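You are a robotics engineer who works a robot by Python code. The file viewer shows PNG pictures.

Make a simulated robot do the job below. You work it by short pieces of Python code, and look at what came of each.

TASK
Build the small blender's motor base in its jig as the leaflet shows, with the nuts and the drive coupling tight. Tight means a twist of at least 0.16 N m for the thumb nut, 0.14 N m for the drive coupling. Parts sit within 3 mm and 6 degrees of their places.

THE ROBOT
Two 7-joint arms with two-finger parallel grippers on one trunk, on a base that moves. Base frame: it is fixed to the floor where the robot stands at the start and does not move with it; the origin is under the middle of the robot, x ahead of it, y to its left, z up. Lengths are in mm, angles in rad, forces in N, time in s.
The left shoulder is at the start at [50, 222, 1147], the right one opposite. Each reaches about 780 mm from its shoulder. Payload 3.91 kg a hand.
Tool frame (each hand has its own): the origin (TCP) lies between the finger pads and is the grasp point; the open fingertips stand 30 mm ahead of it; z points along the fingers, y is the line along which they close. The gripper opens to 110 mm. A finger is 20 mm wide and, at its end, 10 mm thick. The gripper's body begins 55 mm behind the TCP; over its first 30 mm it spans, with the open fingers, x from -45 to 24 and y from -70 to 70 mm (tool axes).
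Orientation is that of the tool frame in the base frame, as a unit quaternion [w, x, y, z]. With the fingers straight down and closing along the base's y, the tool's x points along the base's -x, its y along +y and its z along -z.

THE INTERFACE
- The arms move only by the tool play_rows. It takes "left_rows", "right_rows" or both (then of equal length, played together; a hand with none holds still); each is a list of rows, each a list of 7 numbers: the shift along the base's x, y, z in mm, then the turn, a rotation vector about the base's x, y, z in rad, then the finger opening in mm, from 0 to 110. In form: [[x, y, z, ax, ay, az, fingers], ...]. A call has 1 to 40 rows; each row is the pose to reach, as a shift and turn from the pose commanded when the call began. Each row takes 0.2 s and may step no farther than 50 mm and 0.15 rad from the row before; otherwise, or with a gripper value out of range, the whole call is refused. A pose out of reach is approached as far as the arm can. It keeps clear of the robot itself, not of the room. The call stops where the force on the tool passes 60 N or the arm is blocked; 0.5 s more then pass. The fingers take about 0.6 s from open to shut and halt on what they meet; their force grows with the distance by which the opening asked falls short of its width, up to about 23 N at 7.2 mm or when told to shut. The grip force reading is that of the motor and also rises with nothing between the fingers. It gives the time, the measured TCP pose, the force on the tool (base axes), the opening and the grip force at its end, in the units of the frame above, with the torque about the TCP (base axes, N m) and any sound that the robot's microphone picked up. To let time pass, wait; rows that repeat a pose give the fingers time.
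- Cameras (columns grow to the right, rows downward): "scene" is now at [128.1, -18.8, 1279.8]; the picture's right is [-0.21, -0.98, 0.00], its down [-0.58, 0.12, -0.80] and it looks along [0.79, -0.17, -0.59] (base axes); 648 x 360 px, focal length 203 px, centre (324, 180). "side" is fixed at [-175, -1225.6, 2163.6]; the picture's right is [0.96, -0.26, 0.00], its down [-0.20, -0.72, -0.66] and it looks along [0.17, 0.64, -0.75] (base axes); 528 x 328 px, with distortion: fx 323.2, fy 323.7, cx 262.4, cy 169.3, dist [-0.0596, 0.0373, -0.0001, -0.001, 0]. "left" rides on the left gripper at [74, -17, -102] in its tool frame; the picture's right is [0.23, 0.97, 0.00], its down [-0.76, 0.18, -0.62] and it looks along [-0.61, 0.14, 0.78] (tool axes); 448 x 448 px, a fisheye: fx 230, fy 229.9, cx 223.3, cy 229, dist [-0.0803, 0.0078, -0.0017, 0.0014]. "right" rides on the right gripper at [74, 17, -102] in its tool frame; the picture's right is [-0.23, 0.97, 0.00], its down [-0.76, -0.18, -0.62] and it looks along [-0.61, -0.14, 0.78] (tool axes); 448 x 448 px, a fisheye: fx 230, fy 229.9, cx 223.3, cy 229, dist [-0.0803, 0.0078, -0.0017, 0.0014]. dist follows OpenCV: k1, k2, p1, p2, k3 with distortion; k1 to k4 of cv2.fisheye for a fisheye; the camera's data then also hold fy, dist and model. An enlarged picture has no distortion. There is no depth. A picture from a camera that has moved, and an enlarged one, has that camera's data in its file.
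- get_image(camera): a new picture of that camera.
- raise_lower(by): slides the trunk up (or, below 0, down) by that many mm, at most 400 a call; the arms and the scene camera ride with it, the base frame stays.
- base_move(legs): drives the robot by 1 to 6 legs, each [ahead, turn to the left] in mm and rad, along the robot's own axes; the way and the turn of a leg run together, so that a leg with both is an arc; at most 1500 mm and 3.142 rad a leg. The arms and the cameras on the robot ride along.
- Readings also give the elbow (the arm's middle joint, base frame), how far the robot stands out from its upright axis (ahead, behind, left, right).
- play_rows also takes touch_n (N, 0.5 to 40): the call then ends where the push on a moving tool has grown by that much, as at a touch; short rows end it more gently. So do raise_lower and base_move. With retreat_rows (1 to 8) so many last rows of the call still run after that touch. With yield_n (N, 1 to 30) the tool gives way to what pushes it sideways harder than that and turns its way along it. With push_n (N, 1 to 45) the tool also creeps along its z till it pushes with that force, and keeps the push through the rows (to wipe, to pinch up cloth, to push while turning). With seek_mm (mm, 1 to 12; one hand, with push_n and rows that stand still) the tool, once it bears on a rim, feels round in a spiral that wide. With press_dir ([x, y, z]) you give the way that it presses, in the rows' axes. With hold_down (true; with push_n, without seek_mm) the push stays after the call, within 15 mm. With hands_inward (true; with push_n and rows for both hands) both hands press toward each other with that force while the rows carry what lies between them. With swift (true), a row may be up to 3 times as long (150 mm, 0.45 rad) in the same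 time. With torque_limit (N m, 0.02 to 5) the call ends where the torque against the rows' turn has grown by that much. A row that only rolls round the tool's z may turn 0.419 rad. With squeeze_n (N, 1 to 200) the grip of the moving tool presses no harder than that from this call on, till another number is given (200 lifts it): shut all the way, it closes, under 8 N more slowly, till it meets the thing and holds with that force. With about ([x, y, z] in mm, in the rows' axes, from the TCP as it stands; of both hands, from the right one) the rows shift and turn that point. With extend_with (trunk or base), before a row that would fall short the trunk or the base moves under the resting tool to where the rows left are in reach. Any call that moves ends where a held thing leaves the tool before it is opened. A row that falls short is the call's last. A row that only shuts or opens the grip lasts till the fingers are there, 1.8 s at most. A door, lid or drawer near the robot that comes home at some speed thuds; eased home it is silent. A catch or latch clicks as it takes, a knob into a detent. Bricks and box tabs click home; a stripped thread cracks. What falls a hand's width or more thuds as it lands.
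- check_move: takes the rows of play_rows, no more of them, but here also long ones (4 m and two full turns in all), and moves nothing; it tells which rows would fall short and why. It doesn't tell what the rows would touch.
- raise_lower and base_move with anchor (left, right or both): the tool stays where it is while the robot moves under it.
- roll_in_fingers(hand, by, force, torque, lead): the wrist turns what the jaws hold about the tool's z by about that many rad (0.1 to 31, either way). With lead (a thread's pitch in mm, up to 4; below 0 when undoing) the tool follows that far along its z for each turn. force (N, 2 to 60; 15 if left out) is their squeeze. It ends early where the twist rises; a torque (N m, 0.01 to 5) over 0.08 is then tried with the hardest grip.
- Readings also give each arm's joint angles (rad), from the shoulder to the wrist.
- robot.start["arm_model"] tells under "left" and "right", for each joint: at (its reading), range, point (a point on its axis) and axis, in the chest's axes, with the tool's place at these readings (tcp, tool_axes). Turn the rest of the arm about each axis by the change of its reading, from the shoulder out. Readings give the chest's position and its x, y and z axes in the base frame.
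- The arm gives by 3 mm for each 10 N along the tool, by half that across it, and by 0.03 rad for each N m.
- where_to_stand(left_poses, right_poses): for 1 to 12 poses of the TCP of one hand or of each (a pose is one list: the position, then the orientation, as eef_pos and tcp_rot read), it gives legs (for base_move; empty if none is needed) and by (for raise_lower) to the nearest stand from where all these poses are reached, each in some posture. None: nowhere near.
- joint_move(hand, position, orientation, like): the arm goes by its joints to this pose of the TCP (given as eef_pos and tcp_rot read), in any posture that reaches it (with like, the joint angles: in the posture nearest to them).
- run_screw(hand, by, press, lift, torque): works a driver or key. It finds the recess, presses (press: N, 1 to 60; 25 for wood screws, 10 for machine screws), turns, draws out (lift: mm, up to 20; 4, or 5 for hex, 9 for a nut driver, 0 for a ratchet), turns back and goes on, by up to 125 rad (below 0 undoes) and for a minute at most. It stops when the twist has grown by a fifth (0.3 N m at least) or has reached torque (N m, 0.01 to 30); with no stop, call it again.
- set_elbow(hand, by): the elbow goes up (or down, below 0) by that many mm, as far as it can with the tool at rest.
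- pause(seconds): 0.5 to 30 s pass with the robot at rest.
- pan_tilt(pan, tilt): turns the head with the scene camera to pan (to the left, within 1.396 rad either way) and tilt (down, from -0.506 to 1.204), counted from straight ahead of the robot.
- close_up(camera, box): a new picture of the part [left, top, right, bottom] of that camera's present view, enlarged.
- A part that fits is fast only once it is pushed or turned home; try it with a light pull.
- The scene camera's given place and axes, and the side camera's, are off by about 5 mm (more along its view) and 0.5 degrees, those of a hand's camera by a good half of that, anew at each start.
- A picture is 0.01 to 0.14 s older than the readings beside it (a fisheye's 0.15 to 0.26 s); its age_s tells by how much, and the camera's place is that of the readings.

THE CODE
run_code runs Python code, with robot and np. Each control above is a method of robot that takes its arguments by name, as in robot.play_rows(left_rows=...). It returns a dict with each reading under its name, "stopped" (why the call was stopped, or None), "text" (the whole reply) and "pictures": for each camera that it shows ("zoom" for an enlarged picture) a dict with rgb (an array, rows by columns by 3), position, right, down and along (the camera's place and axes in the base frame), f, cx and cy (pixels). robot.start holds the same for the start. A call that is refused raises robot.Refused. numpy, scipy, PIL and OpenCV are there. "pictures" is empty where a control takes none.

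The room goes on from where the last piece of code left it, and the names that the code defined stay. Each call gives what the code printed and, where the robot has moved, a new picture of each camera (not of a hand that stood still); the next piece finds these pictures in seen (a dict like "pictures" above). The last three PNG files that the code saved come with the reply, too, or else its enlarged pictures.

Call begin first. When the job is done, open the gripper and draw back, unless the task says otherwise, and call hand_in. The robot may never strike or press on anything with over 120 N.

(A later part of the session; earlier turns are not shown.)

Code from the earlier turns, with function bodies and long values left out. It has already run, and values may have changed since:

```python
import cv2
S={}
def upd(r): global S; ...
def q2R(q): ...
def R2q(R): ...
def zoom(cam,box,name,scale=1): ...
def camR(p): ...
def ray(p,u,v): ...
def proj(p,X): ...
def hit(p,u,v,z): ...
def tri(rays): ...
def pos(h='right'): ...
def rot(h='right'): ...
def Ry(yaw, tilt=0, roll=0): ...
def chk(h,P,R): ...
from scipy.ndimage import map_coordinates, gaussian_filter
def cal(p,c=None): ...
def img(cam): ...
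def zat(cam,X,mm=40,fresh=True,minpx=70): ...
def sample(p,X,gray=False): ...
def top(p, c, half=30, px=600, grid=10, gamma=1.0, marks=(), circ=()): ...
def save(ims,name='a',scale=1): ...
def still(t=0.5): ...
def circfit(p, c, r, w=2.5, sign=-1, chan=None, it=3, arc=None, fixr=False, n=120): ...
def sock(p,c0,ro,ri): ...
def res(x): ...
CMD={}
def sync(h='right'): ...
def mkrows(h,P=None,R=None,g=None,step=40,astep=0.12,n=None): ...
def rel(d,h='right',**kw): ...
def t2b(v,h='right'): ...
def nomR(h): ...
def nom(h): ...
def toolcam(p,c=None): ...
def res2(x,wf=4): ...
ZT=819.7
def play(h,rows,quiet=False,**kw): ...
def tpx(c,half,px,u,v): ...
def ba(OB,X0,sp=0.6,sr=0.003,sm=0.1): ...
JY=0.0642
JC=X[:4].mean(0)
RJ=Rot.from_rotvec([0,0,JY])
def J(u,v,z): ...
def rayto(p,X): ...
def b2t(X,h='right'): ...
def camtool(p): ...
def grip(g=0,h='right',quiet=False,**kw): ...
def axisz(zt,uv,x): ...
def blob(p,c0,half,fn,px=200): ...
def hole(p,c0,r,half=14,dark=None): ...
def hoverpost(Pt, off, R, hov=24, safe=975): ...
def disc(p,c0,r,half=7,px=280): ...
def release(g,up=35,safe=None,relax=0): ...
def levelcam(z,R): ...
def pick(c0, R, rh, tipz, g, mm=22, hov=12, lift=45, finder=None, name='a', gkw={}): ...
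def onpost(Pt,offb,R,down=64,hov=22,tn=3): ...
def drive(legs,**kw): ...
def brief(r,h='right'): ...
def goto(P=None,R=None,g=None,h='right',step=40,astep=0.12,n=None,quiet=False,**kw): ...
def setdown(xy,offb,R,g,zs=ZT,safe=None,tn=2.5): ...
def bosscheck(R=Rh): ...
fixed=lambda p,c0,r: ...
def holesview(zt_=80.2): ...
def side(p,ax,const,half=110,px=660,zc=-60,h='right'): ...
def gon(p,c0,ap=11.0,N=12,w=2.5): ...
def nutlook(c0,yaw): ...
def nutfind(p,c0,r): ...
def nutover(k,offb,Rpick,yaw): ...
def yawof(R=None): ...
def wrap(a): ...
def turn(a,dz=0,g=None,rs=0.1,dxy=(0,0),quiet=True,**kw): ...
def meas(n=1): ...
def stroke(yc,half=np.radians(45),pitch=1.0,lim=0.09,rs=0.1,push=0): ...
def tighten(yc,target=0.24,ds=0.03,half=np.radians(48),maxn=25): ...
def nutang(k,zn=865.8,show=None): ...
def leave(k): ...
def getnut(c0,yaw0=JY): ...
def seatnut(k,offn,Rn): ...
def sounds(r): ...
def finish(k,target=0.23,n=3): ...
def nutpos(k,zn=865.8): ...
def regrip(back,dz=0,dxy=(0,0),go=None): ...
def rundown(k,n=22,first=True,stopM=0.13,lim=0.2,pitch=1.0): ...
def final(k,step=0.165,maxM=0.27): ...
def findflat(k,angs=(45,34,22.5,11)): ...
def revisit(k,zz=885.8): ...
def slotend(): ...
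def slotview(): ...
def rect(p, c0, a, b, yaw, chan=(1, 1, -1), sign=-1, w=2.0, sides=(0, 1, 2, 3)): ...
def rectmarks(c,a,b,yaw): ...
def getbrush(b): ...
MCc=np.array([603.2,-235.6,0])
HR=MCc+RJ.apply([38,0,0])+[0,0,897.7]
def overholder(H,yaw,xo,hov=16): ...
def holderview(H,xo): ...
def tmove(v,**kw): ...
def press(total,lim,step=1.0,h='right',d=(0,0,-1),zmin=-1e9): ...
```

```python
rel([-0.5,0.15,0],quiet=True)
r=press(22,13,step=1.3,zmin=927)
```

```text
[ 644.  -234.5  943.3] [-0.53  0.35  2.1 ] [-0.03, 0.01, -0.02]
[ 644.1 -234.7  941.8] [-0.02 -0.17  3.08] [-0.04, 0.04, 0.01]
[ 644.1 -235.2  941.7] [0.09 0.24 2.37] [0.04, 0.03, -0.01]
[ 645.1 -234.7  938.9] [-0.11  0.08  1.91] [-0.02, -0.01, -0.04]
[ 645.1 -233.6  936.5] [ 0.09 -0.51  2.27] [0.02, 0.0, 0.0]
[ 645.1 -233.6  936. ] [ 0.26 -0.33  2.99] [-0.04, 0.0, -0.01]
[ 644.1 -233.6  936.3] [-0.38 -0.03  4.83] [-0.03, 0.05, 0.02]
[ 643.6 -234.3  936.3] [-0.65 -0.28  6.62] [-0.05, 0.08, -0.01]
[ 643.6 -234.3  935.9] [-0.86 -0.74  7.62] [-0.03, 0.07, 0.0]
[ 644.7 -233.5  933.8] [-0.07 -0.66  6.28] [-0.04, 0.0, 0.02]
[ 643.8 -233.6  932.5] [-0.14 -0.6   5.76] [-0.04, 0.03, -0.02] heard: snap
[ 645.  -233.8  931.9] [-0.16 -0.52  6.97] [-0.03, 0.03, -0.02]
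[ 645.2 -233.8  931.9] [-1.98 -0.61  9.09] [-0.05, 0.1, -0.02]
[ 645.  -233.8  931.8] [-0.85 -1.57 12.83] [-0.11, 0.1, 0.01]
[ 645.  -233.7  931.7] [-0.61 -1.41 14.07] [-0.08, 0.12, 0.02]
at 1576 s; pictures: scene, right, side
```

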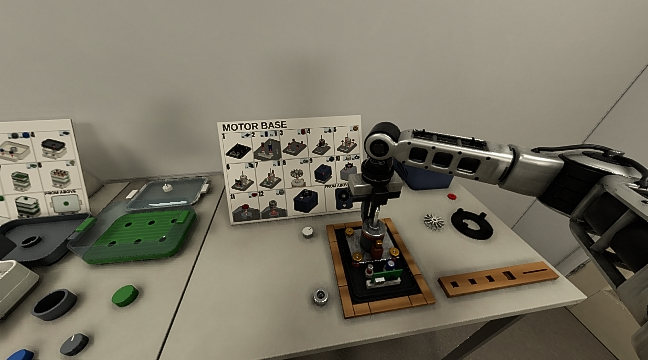

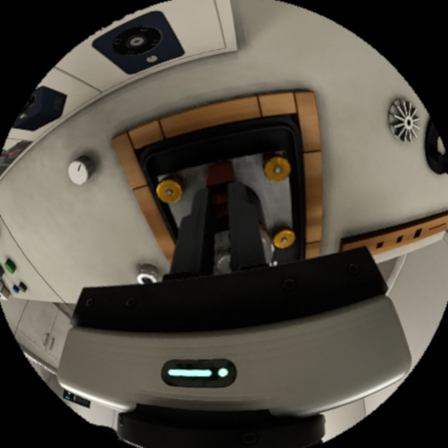

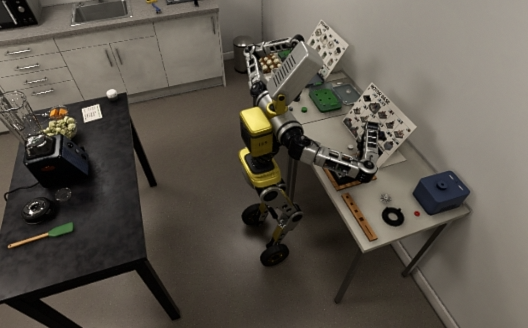

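```python
play('right',[[0,0,4.5,0,0,0,0]]*3,quiet=True); sync()
release(22,45,1050)
SH=np.array([603.2,-235.6,983.5]); rays=[]; ims=[]
for P,yaw in [([SH[0],SH[1],1045],JY+np.pi),([SH[0],SH[1],1045],1.6),([SH[0],SH[1],1045],JY),([SH[0]+77,SH[1]-13,1045],JY)]:
    goto(P,Ry(yaw),g=70,quiet=True); still(); z=zat('right',SH,12); T,_=camtool(z); z['position']=z['position']+(pos()-T)/2
    c,r,e=disc(z,SH,3.0,half=8); print(c,round(e,2)); rays.append(rayto(z,c)); ims.append(top(z,SH,8,250,2,circ=[(*c[:2],3)]))
SH,e=tri(rays); print(SH,e)
save(ims,'b')
goto([685,-460,1040],quiet=True)
c2,r2=pick([685,-460,832.5],Ry(JY),4.58,ZT+2.5,68,mm=38,lift=60)
```

```text
[ 601.97 -236.31  983.5 ] 0.45
[ 603.8  -235.97  983.5 ] 0.64
[ 604.49 -235.97  983.5 ] 0.75
[ 603.17 -236.03  983.5 ] 0.69
[ 603.32 -236.27  985.44] [0.44 0.63 0.52 0.29]
seen [ 685.73 -459.07  832.5 ] 4.58 0.0 tool [ 684.41 -458.45  874.25]
r pos [685.7, -460.0, 852.8] rv [0.0, 0.002, 0.064] F [0.6, -0.4, 0.0] M [0.0, 0.0, 0.03] op 67.8 gf 0.0
r pos [685.7, -460.1, 852.6] rv [0.0, 0.002, 0.064] F [-0.6, -1.3, -0.1] M [0.01, 0.0, 0.01] op 53.3 gf 23.6 meanF [0.1, -0.18, -0.03]
r pos [686.0, -459.3, 911.4] rv [0.0, 0.002, 0.064] F [0.2, -0.1, 0.4] M [0.0, 0.03, -0.01] op 53.3 gf 23.2 meanF [-0.29, 0.17, 0.05]
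expected [  0.02   0.51 -19.9 ] found [  0.15  -0.17 -19.9 ] 4.6 0.0
at 1599 s; pictures: scene, right, side, b.png, a.png
```

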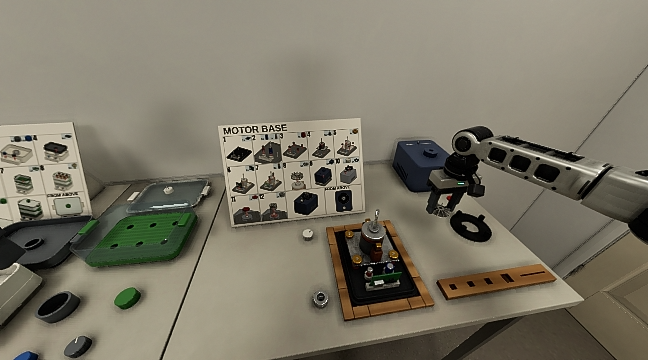

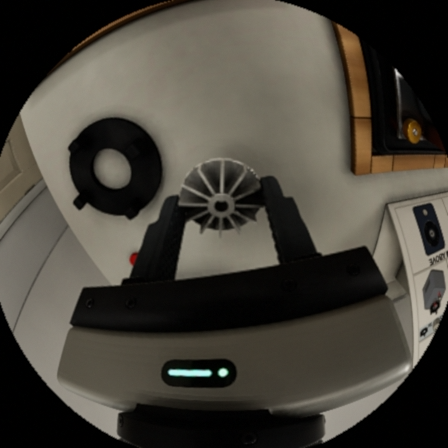

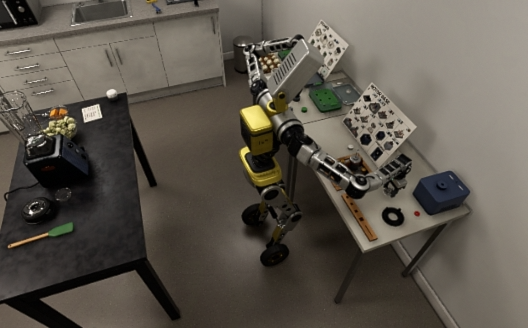

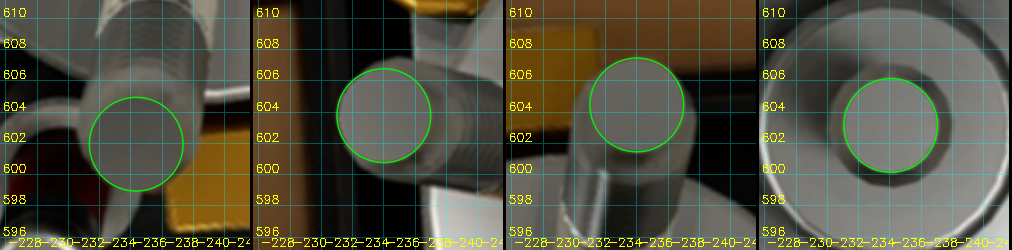

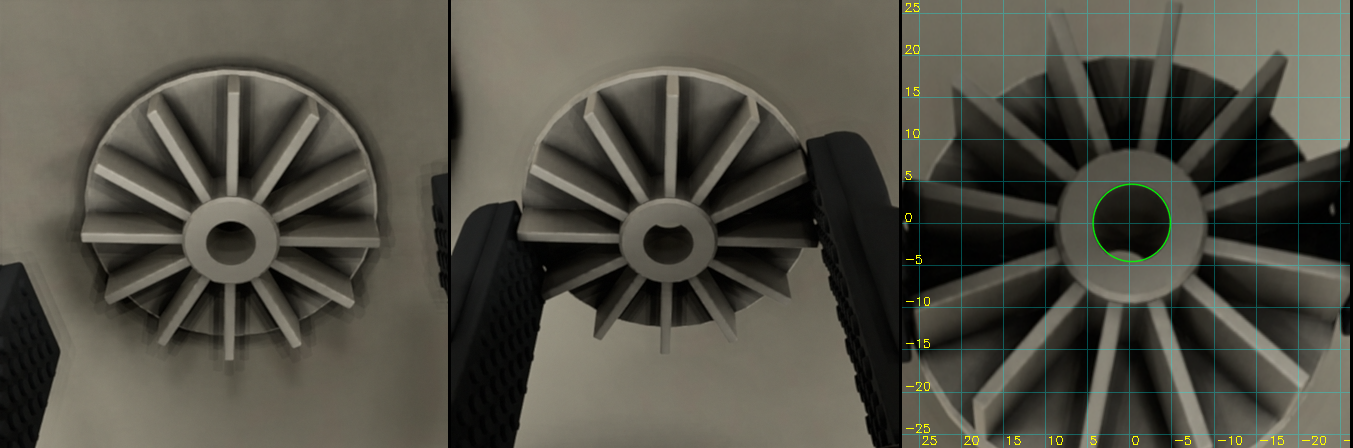

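```python
offb=np.array([0.15,-0.15,-32.7])
def sight(tip,offb,R,r,dx,hov):
    P=tip-offb+[dx,0,hov]
    goto(P+[0,0,12],R,quiet=True); goto(P,step=6,quiet=True); still()
    z=zat('right',tip,12); T,Rc=camtool(z); T2=(T+pos())/2; z['position']=z['position']+T2-T
    c,_,e=disc(z,tip,r,half=7); d=c-(T2+offb); print('tip',c,round(e,2),'move',d)
    return d,top(z,tip,8,250,2,circ=[(*c[:2],r)])
goto([*CMD['right'][0][:2],1050],quiet=True)
d,im=sight(SH,offb,Ry(JY),3.0,33,8)
rel([d[0],d[1],0],step=12,quiet=True); brief(still())
r=rel([0,0,-30],step=1.5,touch_n=3); print('underside',pos()[2]-32.7)
save([im,zat('right',t2b([0,0,20]),25)])
```

```text
tip [ 602.59 -236.49  985.44] 0.47 move [-33.61   0.24  -8.04]
r pos [601.5, -234.7, 1026.9] rv [0.0, 0.002, 0.064] F [0.2, -0.6, 0.7] M [-0.01, 0.02, 0.0] op 53.3 gf 22.8 meanF [-0.4, 0.53, -0.07]
r pos [602.6, -235.9, 996.8] rv [0.0, 0.0, 0.064] F [2.4, -0.5, 1.0] M [-0.01, -0.1, -0.01] op 53.3 gf 23.0
underside 964.0999999999999
at 1609 s; pictures: scene, right, side, a.png
```

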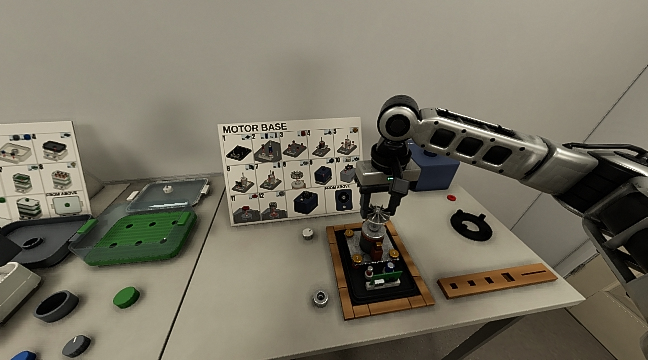

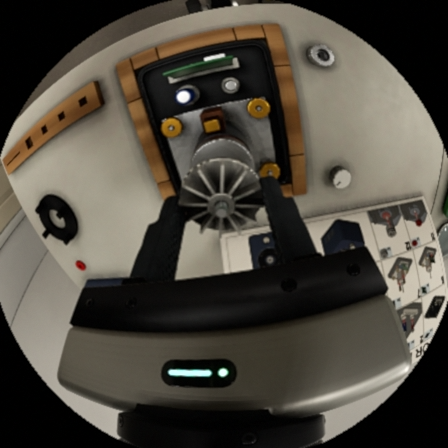

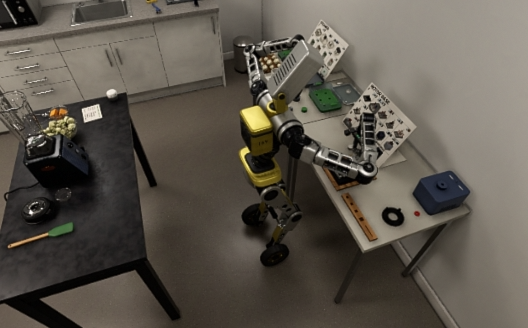

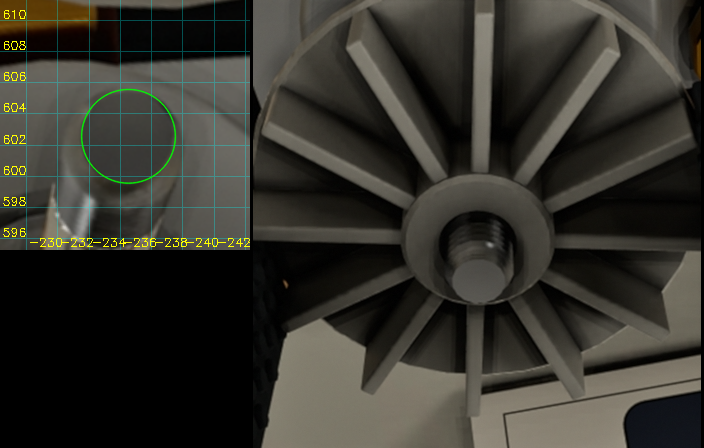

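```python
rel([0.8,-0.2,0],quiet=True)
r=rel([0,0,-45],step=1.5,touch_n=4); print('underside',pos()[2]-32.7)
r=press(14,12,step=1.2)
print('underside',pos()[2]-32.7)
save([zat('scene',[603,-236,925],50)])
```

```text
r pos [604.6, -236.0, 957.4] rv [0.0, 0.002, 0.064] F [0.1, -0.3, 0.4] M [0.02, -0.02, -0.02] op 53.3 gf 23.3 stopped in row 29 (right hand): the force on the tool changed by as much as was asked
underside 924.6999999999999
[ 604.6 -236.   957.4] [-0.12  0.08  2.42] [-0.01, 0.02, 0.01]
[ 604.6 -236.   957.4] [ 0.17 -0.12  4.42] [-0.03, 0.03, -0.04]
[ 604.6 -236.   957.4] [-0.68 -0.62  9.16] [-0.04, 0.05, 0.02]
[ 604.6 -236.   957.4] [-1.19 -1.08 10.92] [-0.04, 0.11, -0.02]
[ 604.6 -236.   957.4] [-0.75 -0.67 13.25] [-0.05, 0.12, 0.02]
underside 924.6999999999999
at 1620 s; pictures: scene, right, side, a.png
```

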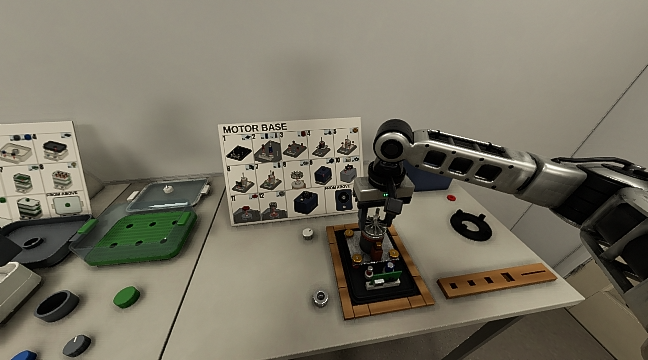

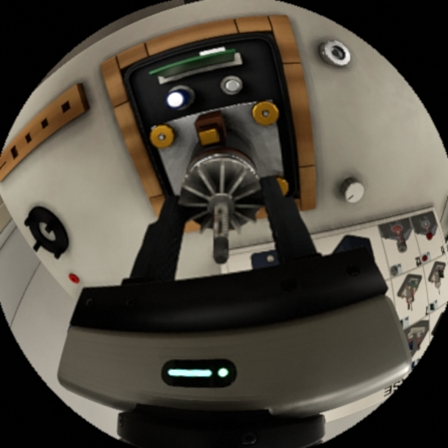

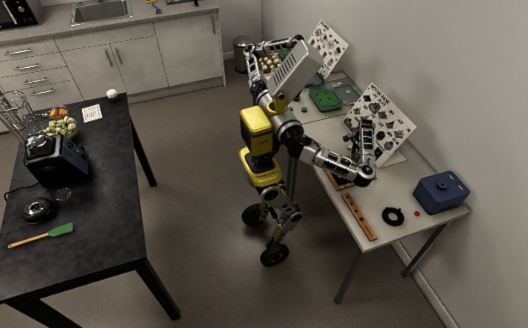

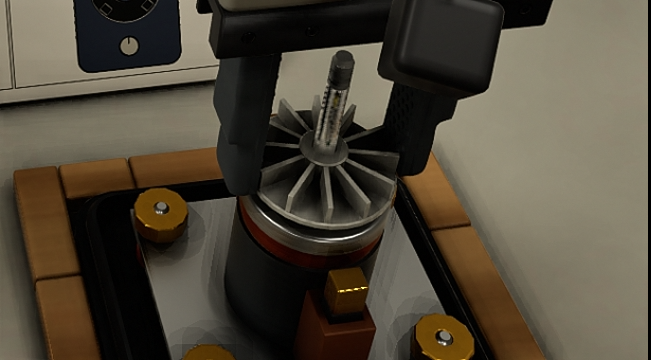

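```python
play('right',[[0,0,5,0,0,0,0]]*3,quiet=True); sync()
release(68,75,1060)
goto([640,-400,1060],Ry(JY),g=110,quiet=True); still()
a=zat('scene',[585,-236,890],105); b=zat('side',[585,-236,890],130)
save([a,b],scale=1.25)
goto([660,-250,1060],quiet=True); still(); img('right'); ims=[]
for u,v in [(60,60),(60,-60),(-105,60),(-105,-60)]:
    z=zat('right',J(u,v,836),32,fresh=False)
    t=(np.arange(300)+.5-150)*60/300; X=np.zeros((300,300,3)); X[...,0]=u-t[:,None]; X[...,1]=v-t[None,:]
    X=RJ.apply(X.reshape(-1,3)).reshape(300,300,3)+JC+[0,0,836]
    im=np.ascontiguousarray((255*(sample(z,X)/255)**.45).astype(np.uint8))
    for k in range(-20,30,10):
        cv2.putText(im,str(u-k),(1,150+k*5),0,.35,(255,255,0),1); cv2.line(im,(25,150+k*5),(35,150+k*5),(0,255,255)); cv2.putText(im,str(v-k),(140+k*5,296),0,.35,(255,255,0),1); cv2.line(im,(150+k*5,275),(150+k*5,285),(0,255,255))
    ims.append(im)
print(z['position'])
save(ims,'b')
```

```text
[ 581.77 -235.6  1162.67]
at 1627 s; pictures: scene, right, side, a.png, b.png
```

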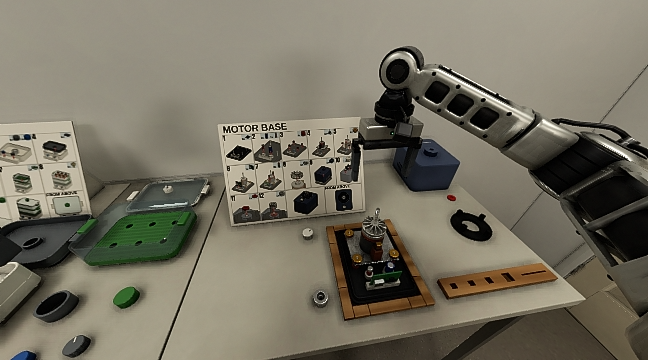

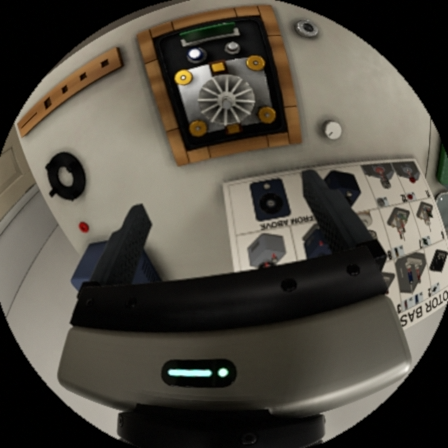

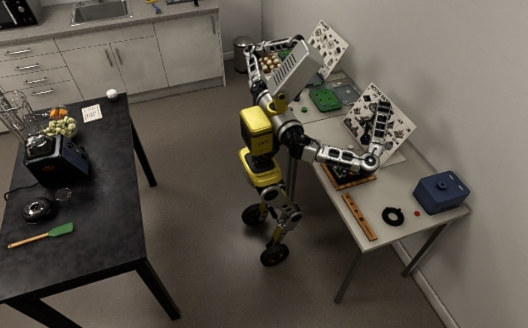

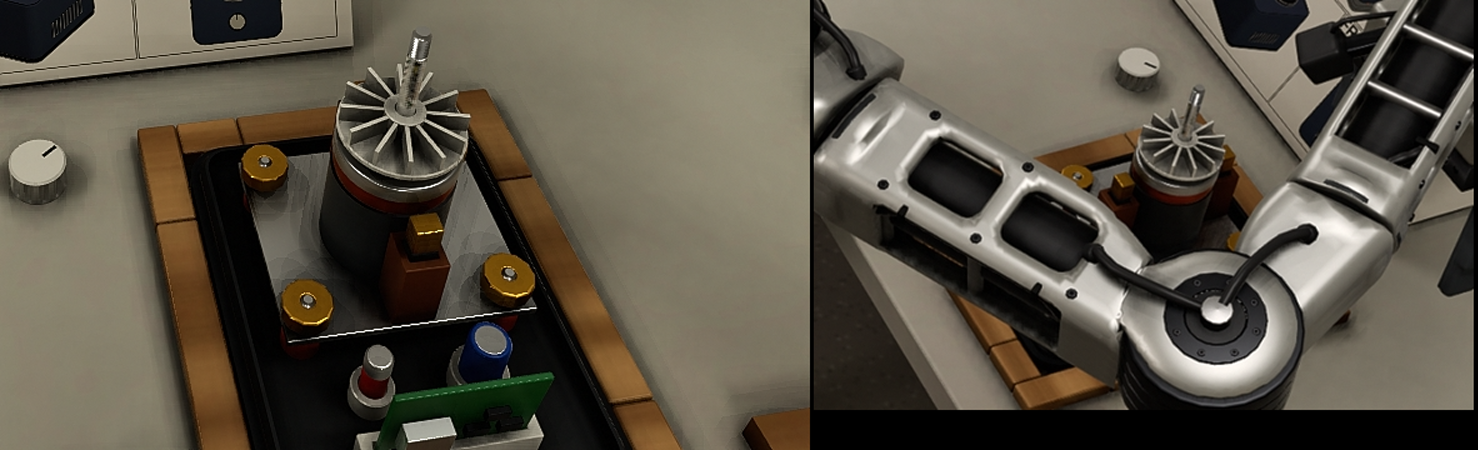

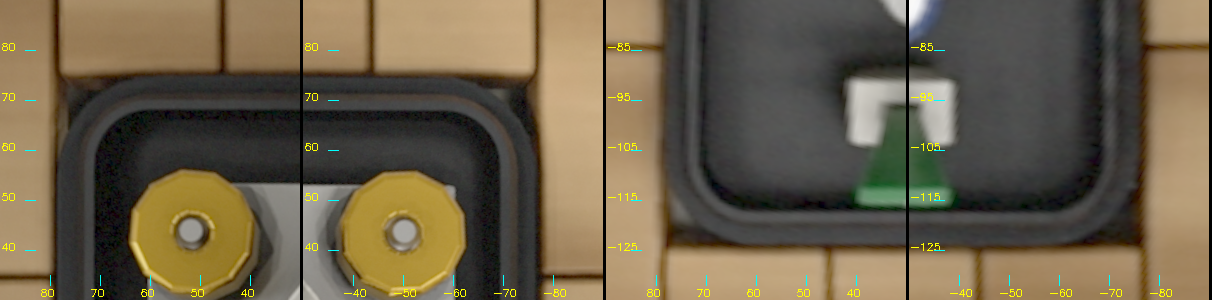

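```python
goto([580,-420,1100],Ry(0.12),quiet=True)
drive([[-105,0],[0,-1.08],[195,0],[0,1.06]])
bx=S['robot x, y, heading'][0]
drive([[290-bx,0]])
```

```text
[179.6, -261.7, 0.095] [177.3, -258.8, 1167.3] [414.0, 293.0, 571.0, 573.0] None
r pos [582.3, -603.3, 1099.3] rv [-0.004, -0.004, 0.096] F [1.1, -0.4, 0.1] M [0.04, 0.05, -0.01] op 109.5 gf 0.0
[288.7, -247.4, 0.099] [288.8, -247.0, 1167.6] [414.0, 293.0, 572.0, 573.0] None
r pos [691.7, -592.0, 1099.1] rv [-0.004, -0.004, 0.096] F [-0.2, 0.7, 0.2] M [0.02, 0.02, 0.02] op 109.5 gf 0.0
at 1638 s; pictures: scene, right, left, side
```

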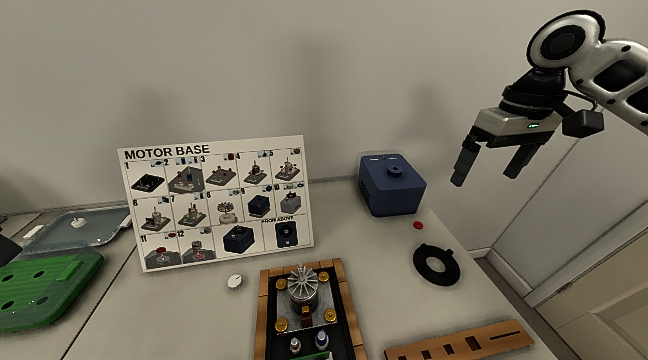

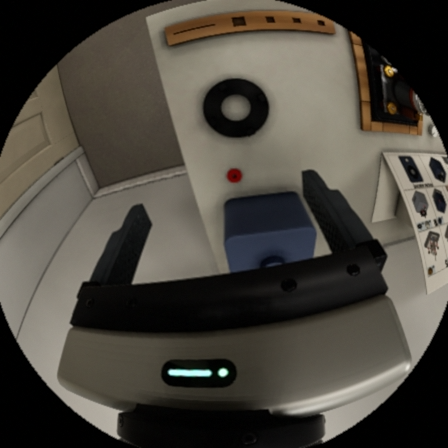

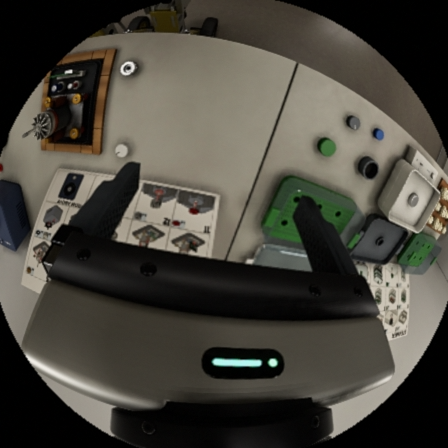

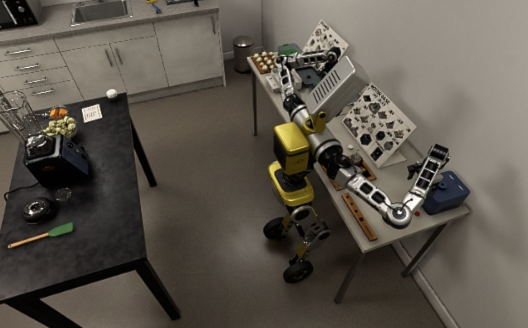

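```python
Rh=Ry(-np.pi/2+0.021); boss=np.array([916.5,-532.5,950.5])
goto([800,-540,1050],Ry(-0.8),g=62,quiet=True)
goto([910,-533,1020],Rh,quiet=True)
goto([916,-532.5,994],quiet=True); still()
z=zat('right',boss,30); c,r,e=circfit(z,boss,7.5,2.5,1); T,_=camtool(z); print(c,r,T,pos())
d=c-T
if np.hypot(*d[:2])<4:
    rel([d[0],d[1],0],quiet=True)
    r=rel([0,0,-34],step=2,touch_n=3)
    rel([0,0,1.0],quiet=True); grip(0); z0=bosscheck(Rh)
    rel([0,0,8],step=2,quiet=True); rel([0,0,22],step=5); z1=bosscheck(Rh)
save([z1],scale=0.5)
```

```text
[ 916.75 -534.85  950.5 ] 7.597165030636337 [ 916.51 -532.83  996.15] [ 916.3 -532.9  994.4]
r pos [917.8, -533.3, 962.9] rv [-0.004, 0.0, -1.551] F [-0.2, 0.6, 0.7] M [0.04, 0.0, 0.01] op 62.0 gf 0.1 stopped in row 17 (right hand): the force on the tool changed by as much as was asked
r pos [916.8, -534.7, 965.5] rv [-0.004, 0.0, -1.551] F [0.2, 1.7, 0.4] M [-0.08, -0.05, 0.0] op 46.0 gf 23.5 meanF [-0.16, -0.32, 0.3]
boss in hand [ -0.37   0.28 -14.5 ] 7.581
r pos [916.5, -534.7, 994.7] rv [-0.007, 0.002, -1.551] F [0.1, 0.6, -2.5] M [0.02, 0.04, 0.0] op 46.0 gf 22.9
boss in hand [ -0.34   0.22 -14.5 ] 7.575
at 1652 s; pictures: scene, right, side, a.png
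```

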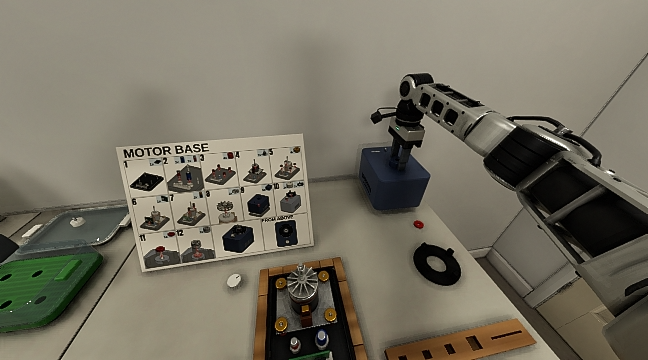

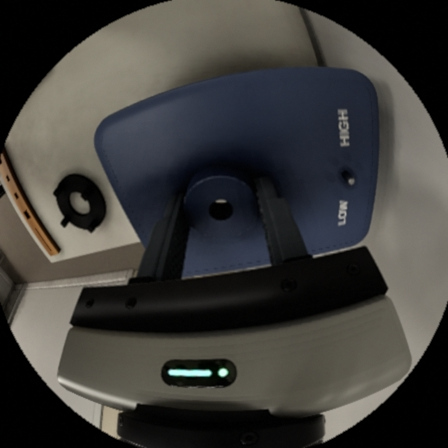

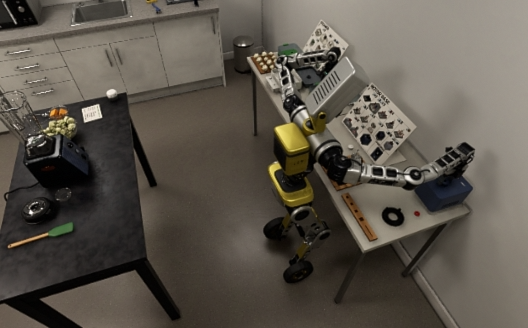

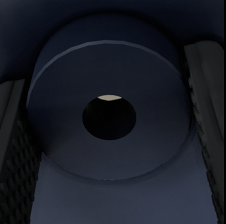

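```python
goto([880,-525,1020],step=12,quiet=True); goto([760,-490,1050],step=15,quiet=True)
goto(R=Ry(0.0),astep=0.06,quiet=True); Rj=Ry(JY+np.pi/2); goto(R=Rj,astep=0.06); z1=bosscheck(Rj)
img('right')
def hedges(zt0=31.0):
    # the housing's top edges in the tool frame
    img('right'); out=[]; ims=[]
    for y in(-55,-10,45,100):
        X=np.array([75,y,zt0]); z=zat('right',t2b(X),14,fresh=False); zt=toolcam(z['raw'])
        d=np.arange(68,82,0.05); tt=np.linspace(-6,6,25); G=np.zeros((25,len(d),3)); G[...,0]=d; G[...,1]=y+tt[:,None]; G[...,2]=zt0
        v=sample(zt,G).mean(0); v=v[:,0]/(v[:,2]+5); g=gaussian_filter(v,2,order=1); out.append((y,d[g.argmax()])); ims.append(top(zt,X,10,200,2,0.6))
    out=np.array(out); k=np.polyfit(out[:,0],out[:,1],1); print(out.T,'slope',round(k[0],4),'x0',round(k[1],2)); return ims,k
ims,k=hedges()
for X in([0,122,31],[45,122,31],[45,-76,31],[0,91,20]):
    z=zat('right',t2b(X),14,fresh=False); ims.append(top(toolcam(z['raw']),X,10,200,2,0.6))
save(ims)
```

```text
r pos [760.2, -491.2, 1050.3] rv [-0.002, 0.002, 1.633] F [-0.1, 0.0, -3.5] M [0.02, -0.06, 0.01] op 46.0 gf 23.1
boss in hand [  0.35  -0.21 -14.5 ] 7.578
[[-55.   -10.    45.   100.  ]
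 [ 78.25  79.5   79.95  79.9 ]] slope 0.0101 x0 79.2
at 1667 s; pictures: scene, right, side, a.png
```

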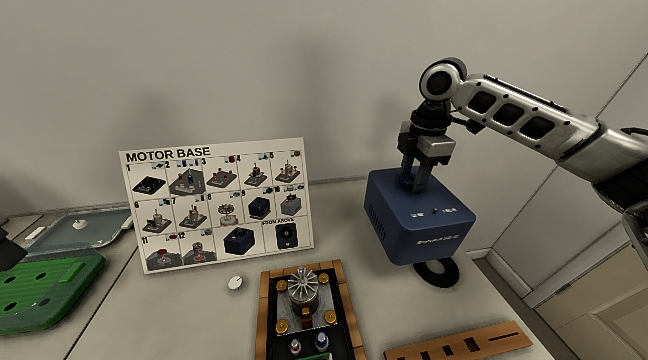

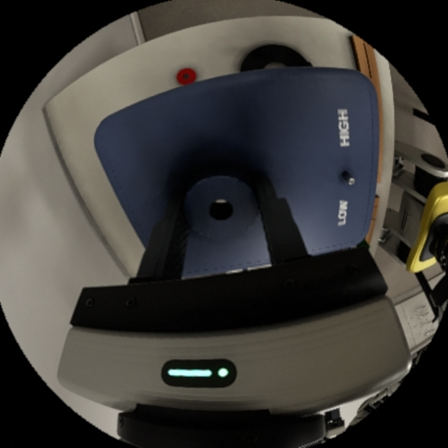

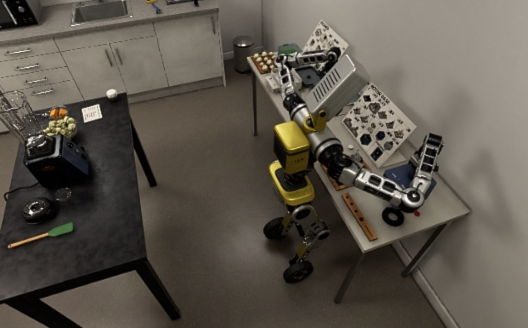

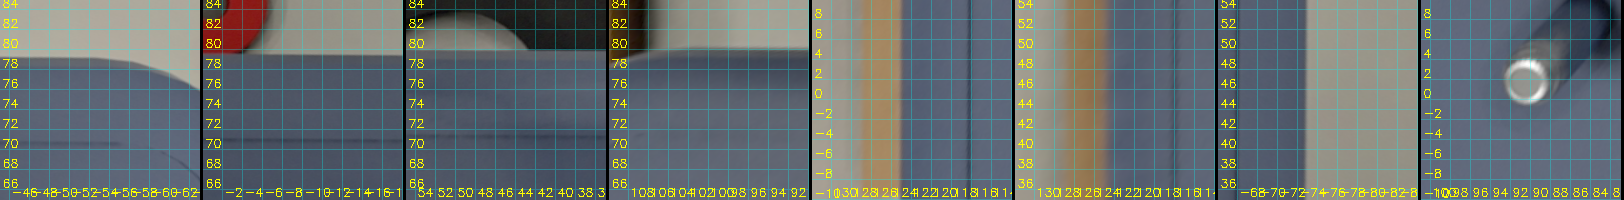

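```python
drive([[-70,0]])
Rj=Ry(JY+np.pi/2-0.007)
goto([700,-480,1150],Rj,step=15)
print(S['chest position'],S['right_elbow'])
goto([SH[0],-300,1150],step=15,quiet=True); goto([SH[0],SH[1]+0.3,1148],step=15); print(S['chest position'],S['right_elbow'])
save([zat('side',[590,-236,1000],190)],scale=1.4)
```

```text
[218.3, -252.5, 0.1] [217.6, -255.6, 1173.9] [501.0, 293.0, 572.0, 531.0] None
r pos [689.3, -498.1, 1049.6] rv [-0.002, 0.002, 1.632] F [0.0, 0.8, -2.6] M [-0.03, -0.08, 0.0] op 46.0 gf 23.1
r pos [699.6, -479.3, 1150.1] rv [-0.0, 0.004, 1.632] F [0.4, 0.0, -2.6] M [-0.01, -0.08, -0.02] op 46.0 gf 22.8
[218.9, -253.9, 1174.6] [502.4, -665.5, 1252.3]
r pos [603.7, -235.5, 1148.6] rv [-0.002, 0.002, 1.632] F [-0.1, -0.6, -3.4] M [0.0, -0.06, -0.02] op 46.0 gf 22.8
[218.9, -253.8, 1174.5] [563.9, -516.3, 1286.4]
at 1675 s; pictures: scene, right, left, side, a.png
```

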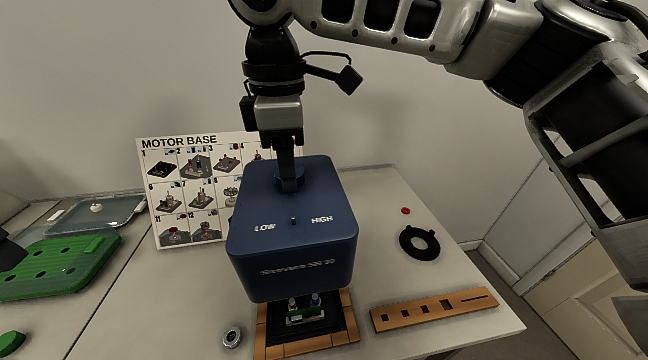

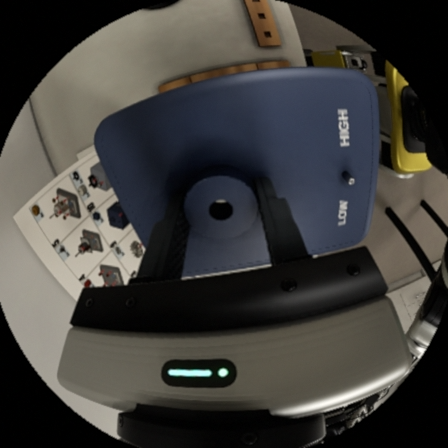

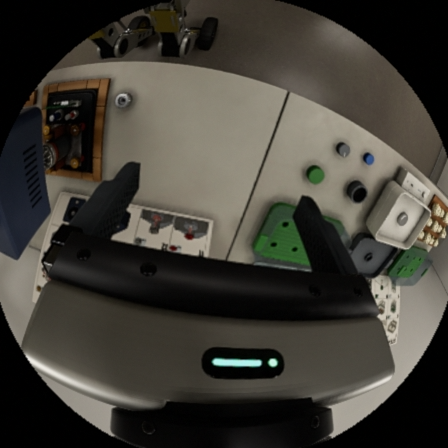

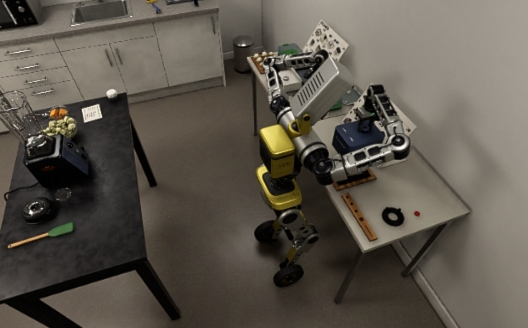

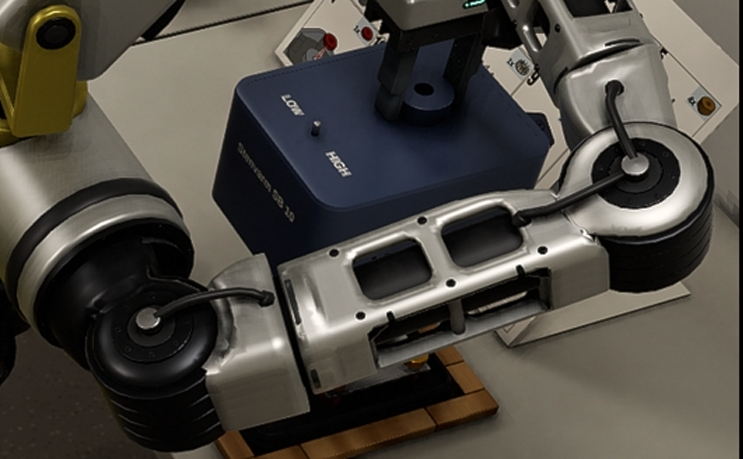

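```python
r=goto([SH[0],SH[1]+0.3,1060],step=5,touch_n=3)
if not r['stopped']: r=goto([SH[0],SH[1]+0.3,992],step=3,touch_n=3)
still()
def shaftview():
    z=zat('right',t2b([0,0,12]),18); zt=toolcam(z['raw']); T,_=camtool(z); zs=(pos()[2]+T[2])/2-SH[2]
    c,_,e=disc(zt,[0,0,zs],3.0,half=7); b=circfit(zt,[0,0,13.8],7.5,1.5,1); print('shaft in tool',c,round(e,2),'collar',b[:2]); return z,c
z,c=shaftview()
save([z,zat('scene',J(-120,0,842),55)])
```

```text
r pos [603.8, -236.3, 1060.9] rv [-0.002, 0.002, 1.632] F [-0.5, -0.1, -3.2] M [-0.02, -0.07, -0.02] op 46.0 gf 22.9
r pos [603.6, -236.5, 991.5] rv [-0.002, 0.002, 1.632] F [-0.1, -0.6, -2.6] M [-0.02, -0.06, -0.05] op 46.0 gf 23.2
shaft in tool [ 1.18 -0.08  6.3 ] 0.51 collar (array([ 0.73, -0.26, 13.8 ]), np.float64(7.5389250342565415))
at 1685 s; pictures: scene, right, side, a.png
```

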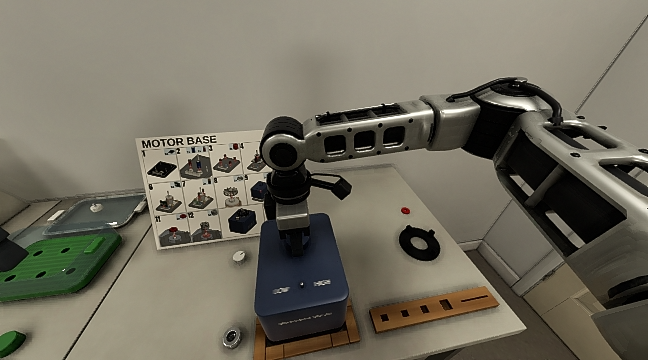

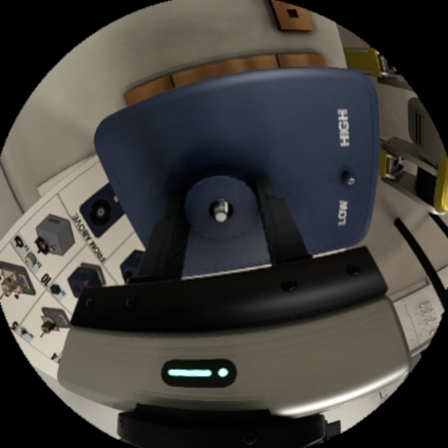

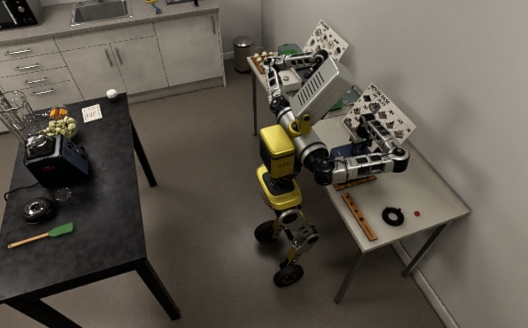

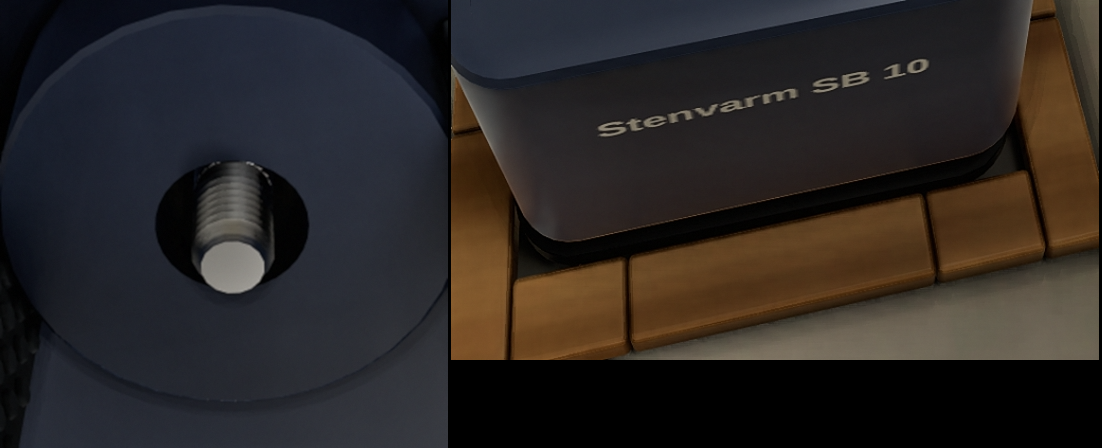

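```python
img('right'); out=[]; zj=pos()[2]-832
for y in(-70,-20,60,110):
    X=np.array([98,y,zj]); z=zat('right',t2b(X),20,fresh=False); zt=toolcam(z['raw'])
    d=np.arange(90,106,0.05); tt=np.linspace(-6,6,25); G=np.zeros((25,len(d),3)); G[...,0]=d; G[...,1]=y+tt[:,None]; G[...,2]=zj
    v=sample(zt,G).mean(0); v=v[:,2]/(v[:,0]+5); g=gaussian_filter(v,3,order=1); out.append((y,d[10+g[10:-10].argmax()]))
out=np.array(out); print(out.T,np.polyfit(out[:,0],out[:,1],1)[0].round(4))
tmove([0.3,0.1,0],quiet=True)
r=rel([0,0,-20],step=1,touch_n=4); print('underside',pos()[2]-145.3)
r=press(6,4)
save([zat('scene',J(-120,0,842),55),zat('left',J(-25,78,840),110)])
```

```text
[[-70.   -20.    60.   110.  ]
 [100.9  101.   101.15 101.6 ]] 0.0036
r pos [602.5, -235.4, 978.9] rv [0.004, -0.002, 1.627] F [-1.7, 2.2, -2.9] M [0.22, -0.1, -0.18] op 46.0 gf 22.9 stopped in row 16 (right hand): the force on the tool changed by as much as was asked
underside 833.5999999999999
[ 602.5 -235.6  979. ] [-0.46  2.14 -0.58] [0.18, -0.1, -0.13]
[ 602.3 -235.   978.5] [-0.85  1.86  2.79] [0.09, -0.11, -0.17]
[ 602.3 -235.   978.5] [-0.62  2.83  4.08] [-0.01, -0.12, -0.17]
at 1691 s; pictures: scene, right, side, a.png
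```

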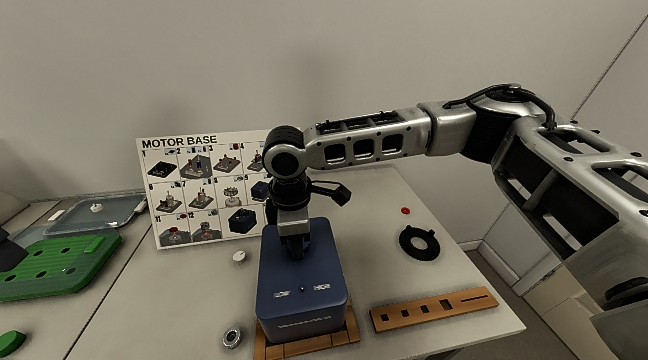

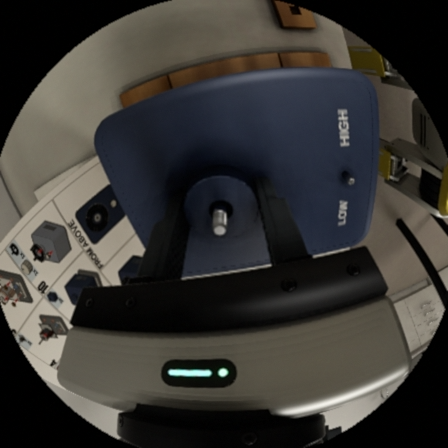

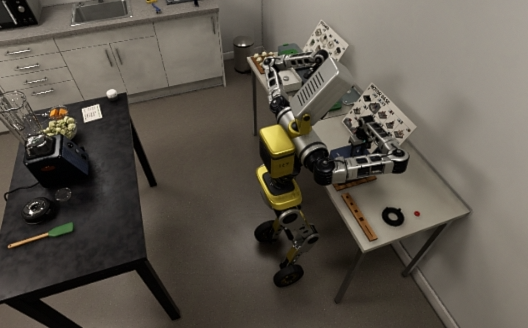

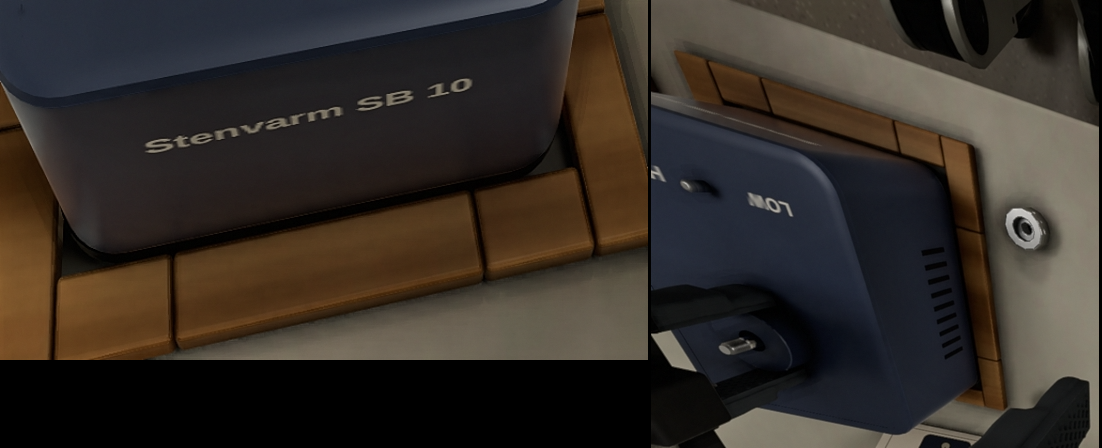

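```python
play('right',[[0,0,2,0,0,0,0]]*3,quiet=True); grip(56); sync()
r=rel([0,0,-8],step=1,touch_n=3)
r=press(9,16,step=1.3)
play('right',[[0,0,8,0,0,0,56]]*3,quiet=True); sync()
rel([0,0,60],step=10,quiet=True); still()
z,c=None,None
z=zat('right',[*SH[:2],975],22); T,_=camtool(z); zz=dict(z); zz['position']=z['position']+(pos()-T)/2
print('shaft',disc(zz,SH,3.0),'collar',circfit(zz,[*SH[:2],964.3],7.5,1.5,1,arc=(np.pi,2*np.pi)))
save([z,zat('scene',J(-120,0,842),55)])
```

```text
r pos [602.6, -235.8, 977.8] rv [0.002, -0.004, 1.627] F [0.3, -0.5, 0.2] M [-0.01, 0.0, 0.02] op 55.6 gf 0.0 meanF [0.08, 0.61, 0.11]
r pos [602.5, -235.7, 977.7] rv [-0.0, -0.002, 1.629] F [0.3, 0.0, 0.0] M [0.0, -0.01, 0.02] op 55.6 gf 0.0 stopped in row 4 (right hand): the force on the tool changed by as much as was asked
[ 602.5 -235.7  977.7] [ 0.49 -0.34  3.55] [-0.03, -0.03, 0.04]
[ 602.5 -235.7  977.7] [ 0.21 -0.71  7.05] [-0.05, 0.08, 0.02]
[ 602.5 -235.7  977.7] [ 0.28 -0.79  9.33] [-0.09, 0.14, 0.06]
[ 602.5 -235.7  977.7] [-0.49 -1.26 11.13] [-0.12, 0.14, 0.01]
[ 602.5 -235.7  977.7] [ 0.2  -1.76 13.51] [-0.11, 0.18, 0.02]
[ 602.5 -235.7  977.7] [ 0.16 -2.23 17.5 ] [-0.13, 0.2, 0.0]
shaft (array([ 603.29, -236.59,  985.44]), 3.0, np.float64(0.6833847784382028)) collar (array([ 602.91, -235.85,  964.3 ]), np.float64(7.55691352430818), 0.0022536542970385655)
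at 1701 s; pictures: scene, right, side, a.png
```

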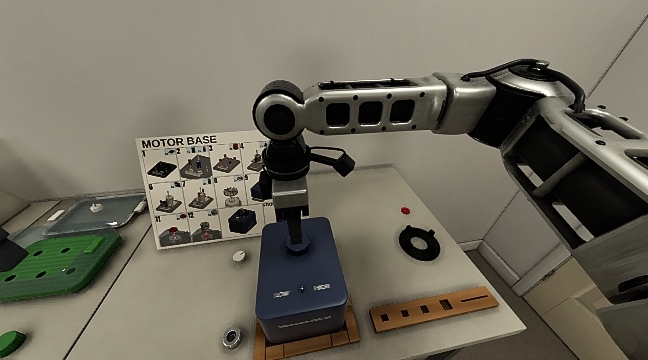

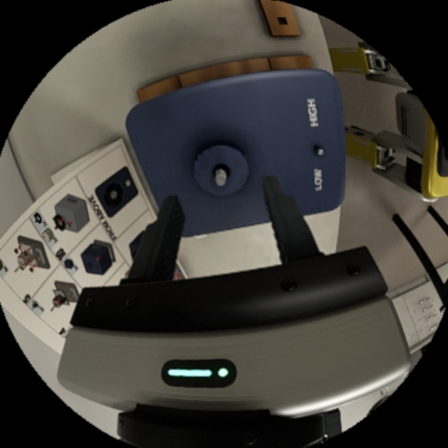

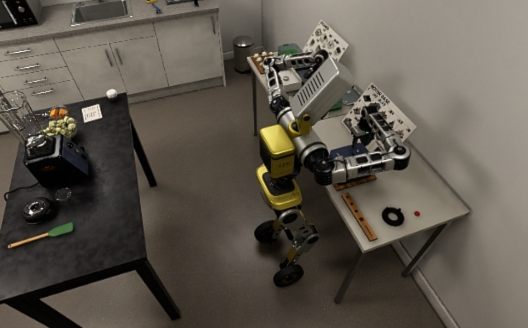

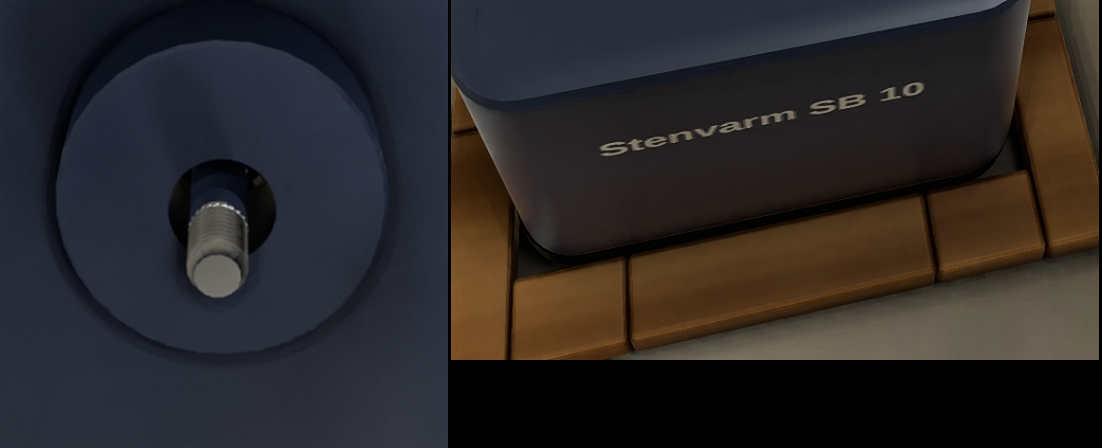

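```python
SP=MCc+RJ.apply([-92.5,0,0])+[0,0,957]; ims=[]; SPV=[]
for P,yaw in [([SP[0],SP[1],1030],JY+np.pi/2),([SP[0],SP[1],1030],JY),([SP[0]+77,SP[1]-13,1040],JY)]:
    goto(P,Ry(yaw),g=56,quiet=True); still(); z=zat('right',SP,12); T,_=camtool(z); z['position']=z['position']+(pos()-T)/2
    SPV.append(z); ims.append(top(z,SP,8,280,2,0.7))
kn=np.array([671,-76,838.])
goto([690,-100,1040],quiet=True); goto([715,-88,950],quiet=True); still(); z=zat('right',kn,22)
ims.append(top(z,kn,19,400,5)); KZ=z
save(ims)
```

```text
at 1710 s; pictures: scene, right, side, a.png
```

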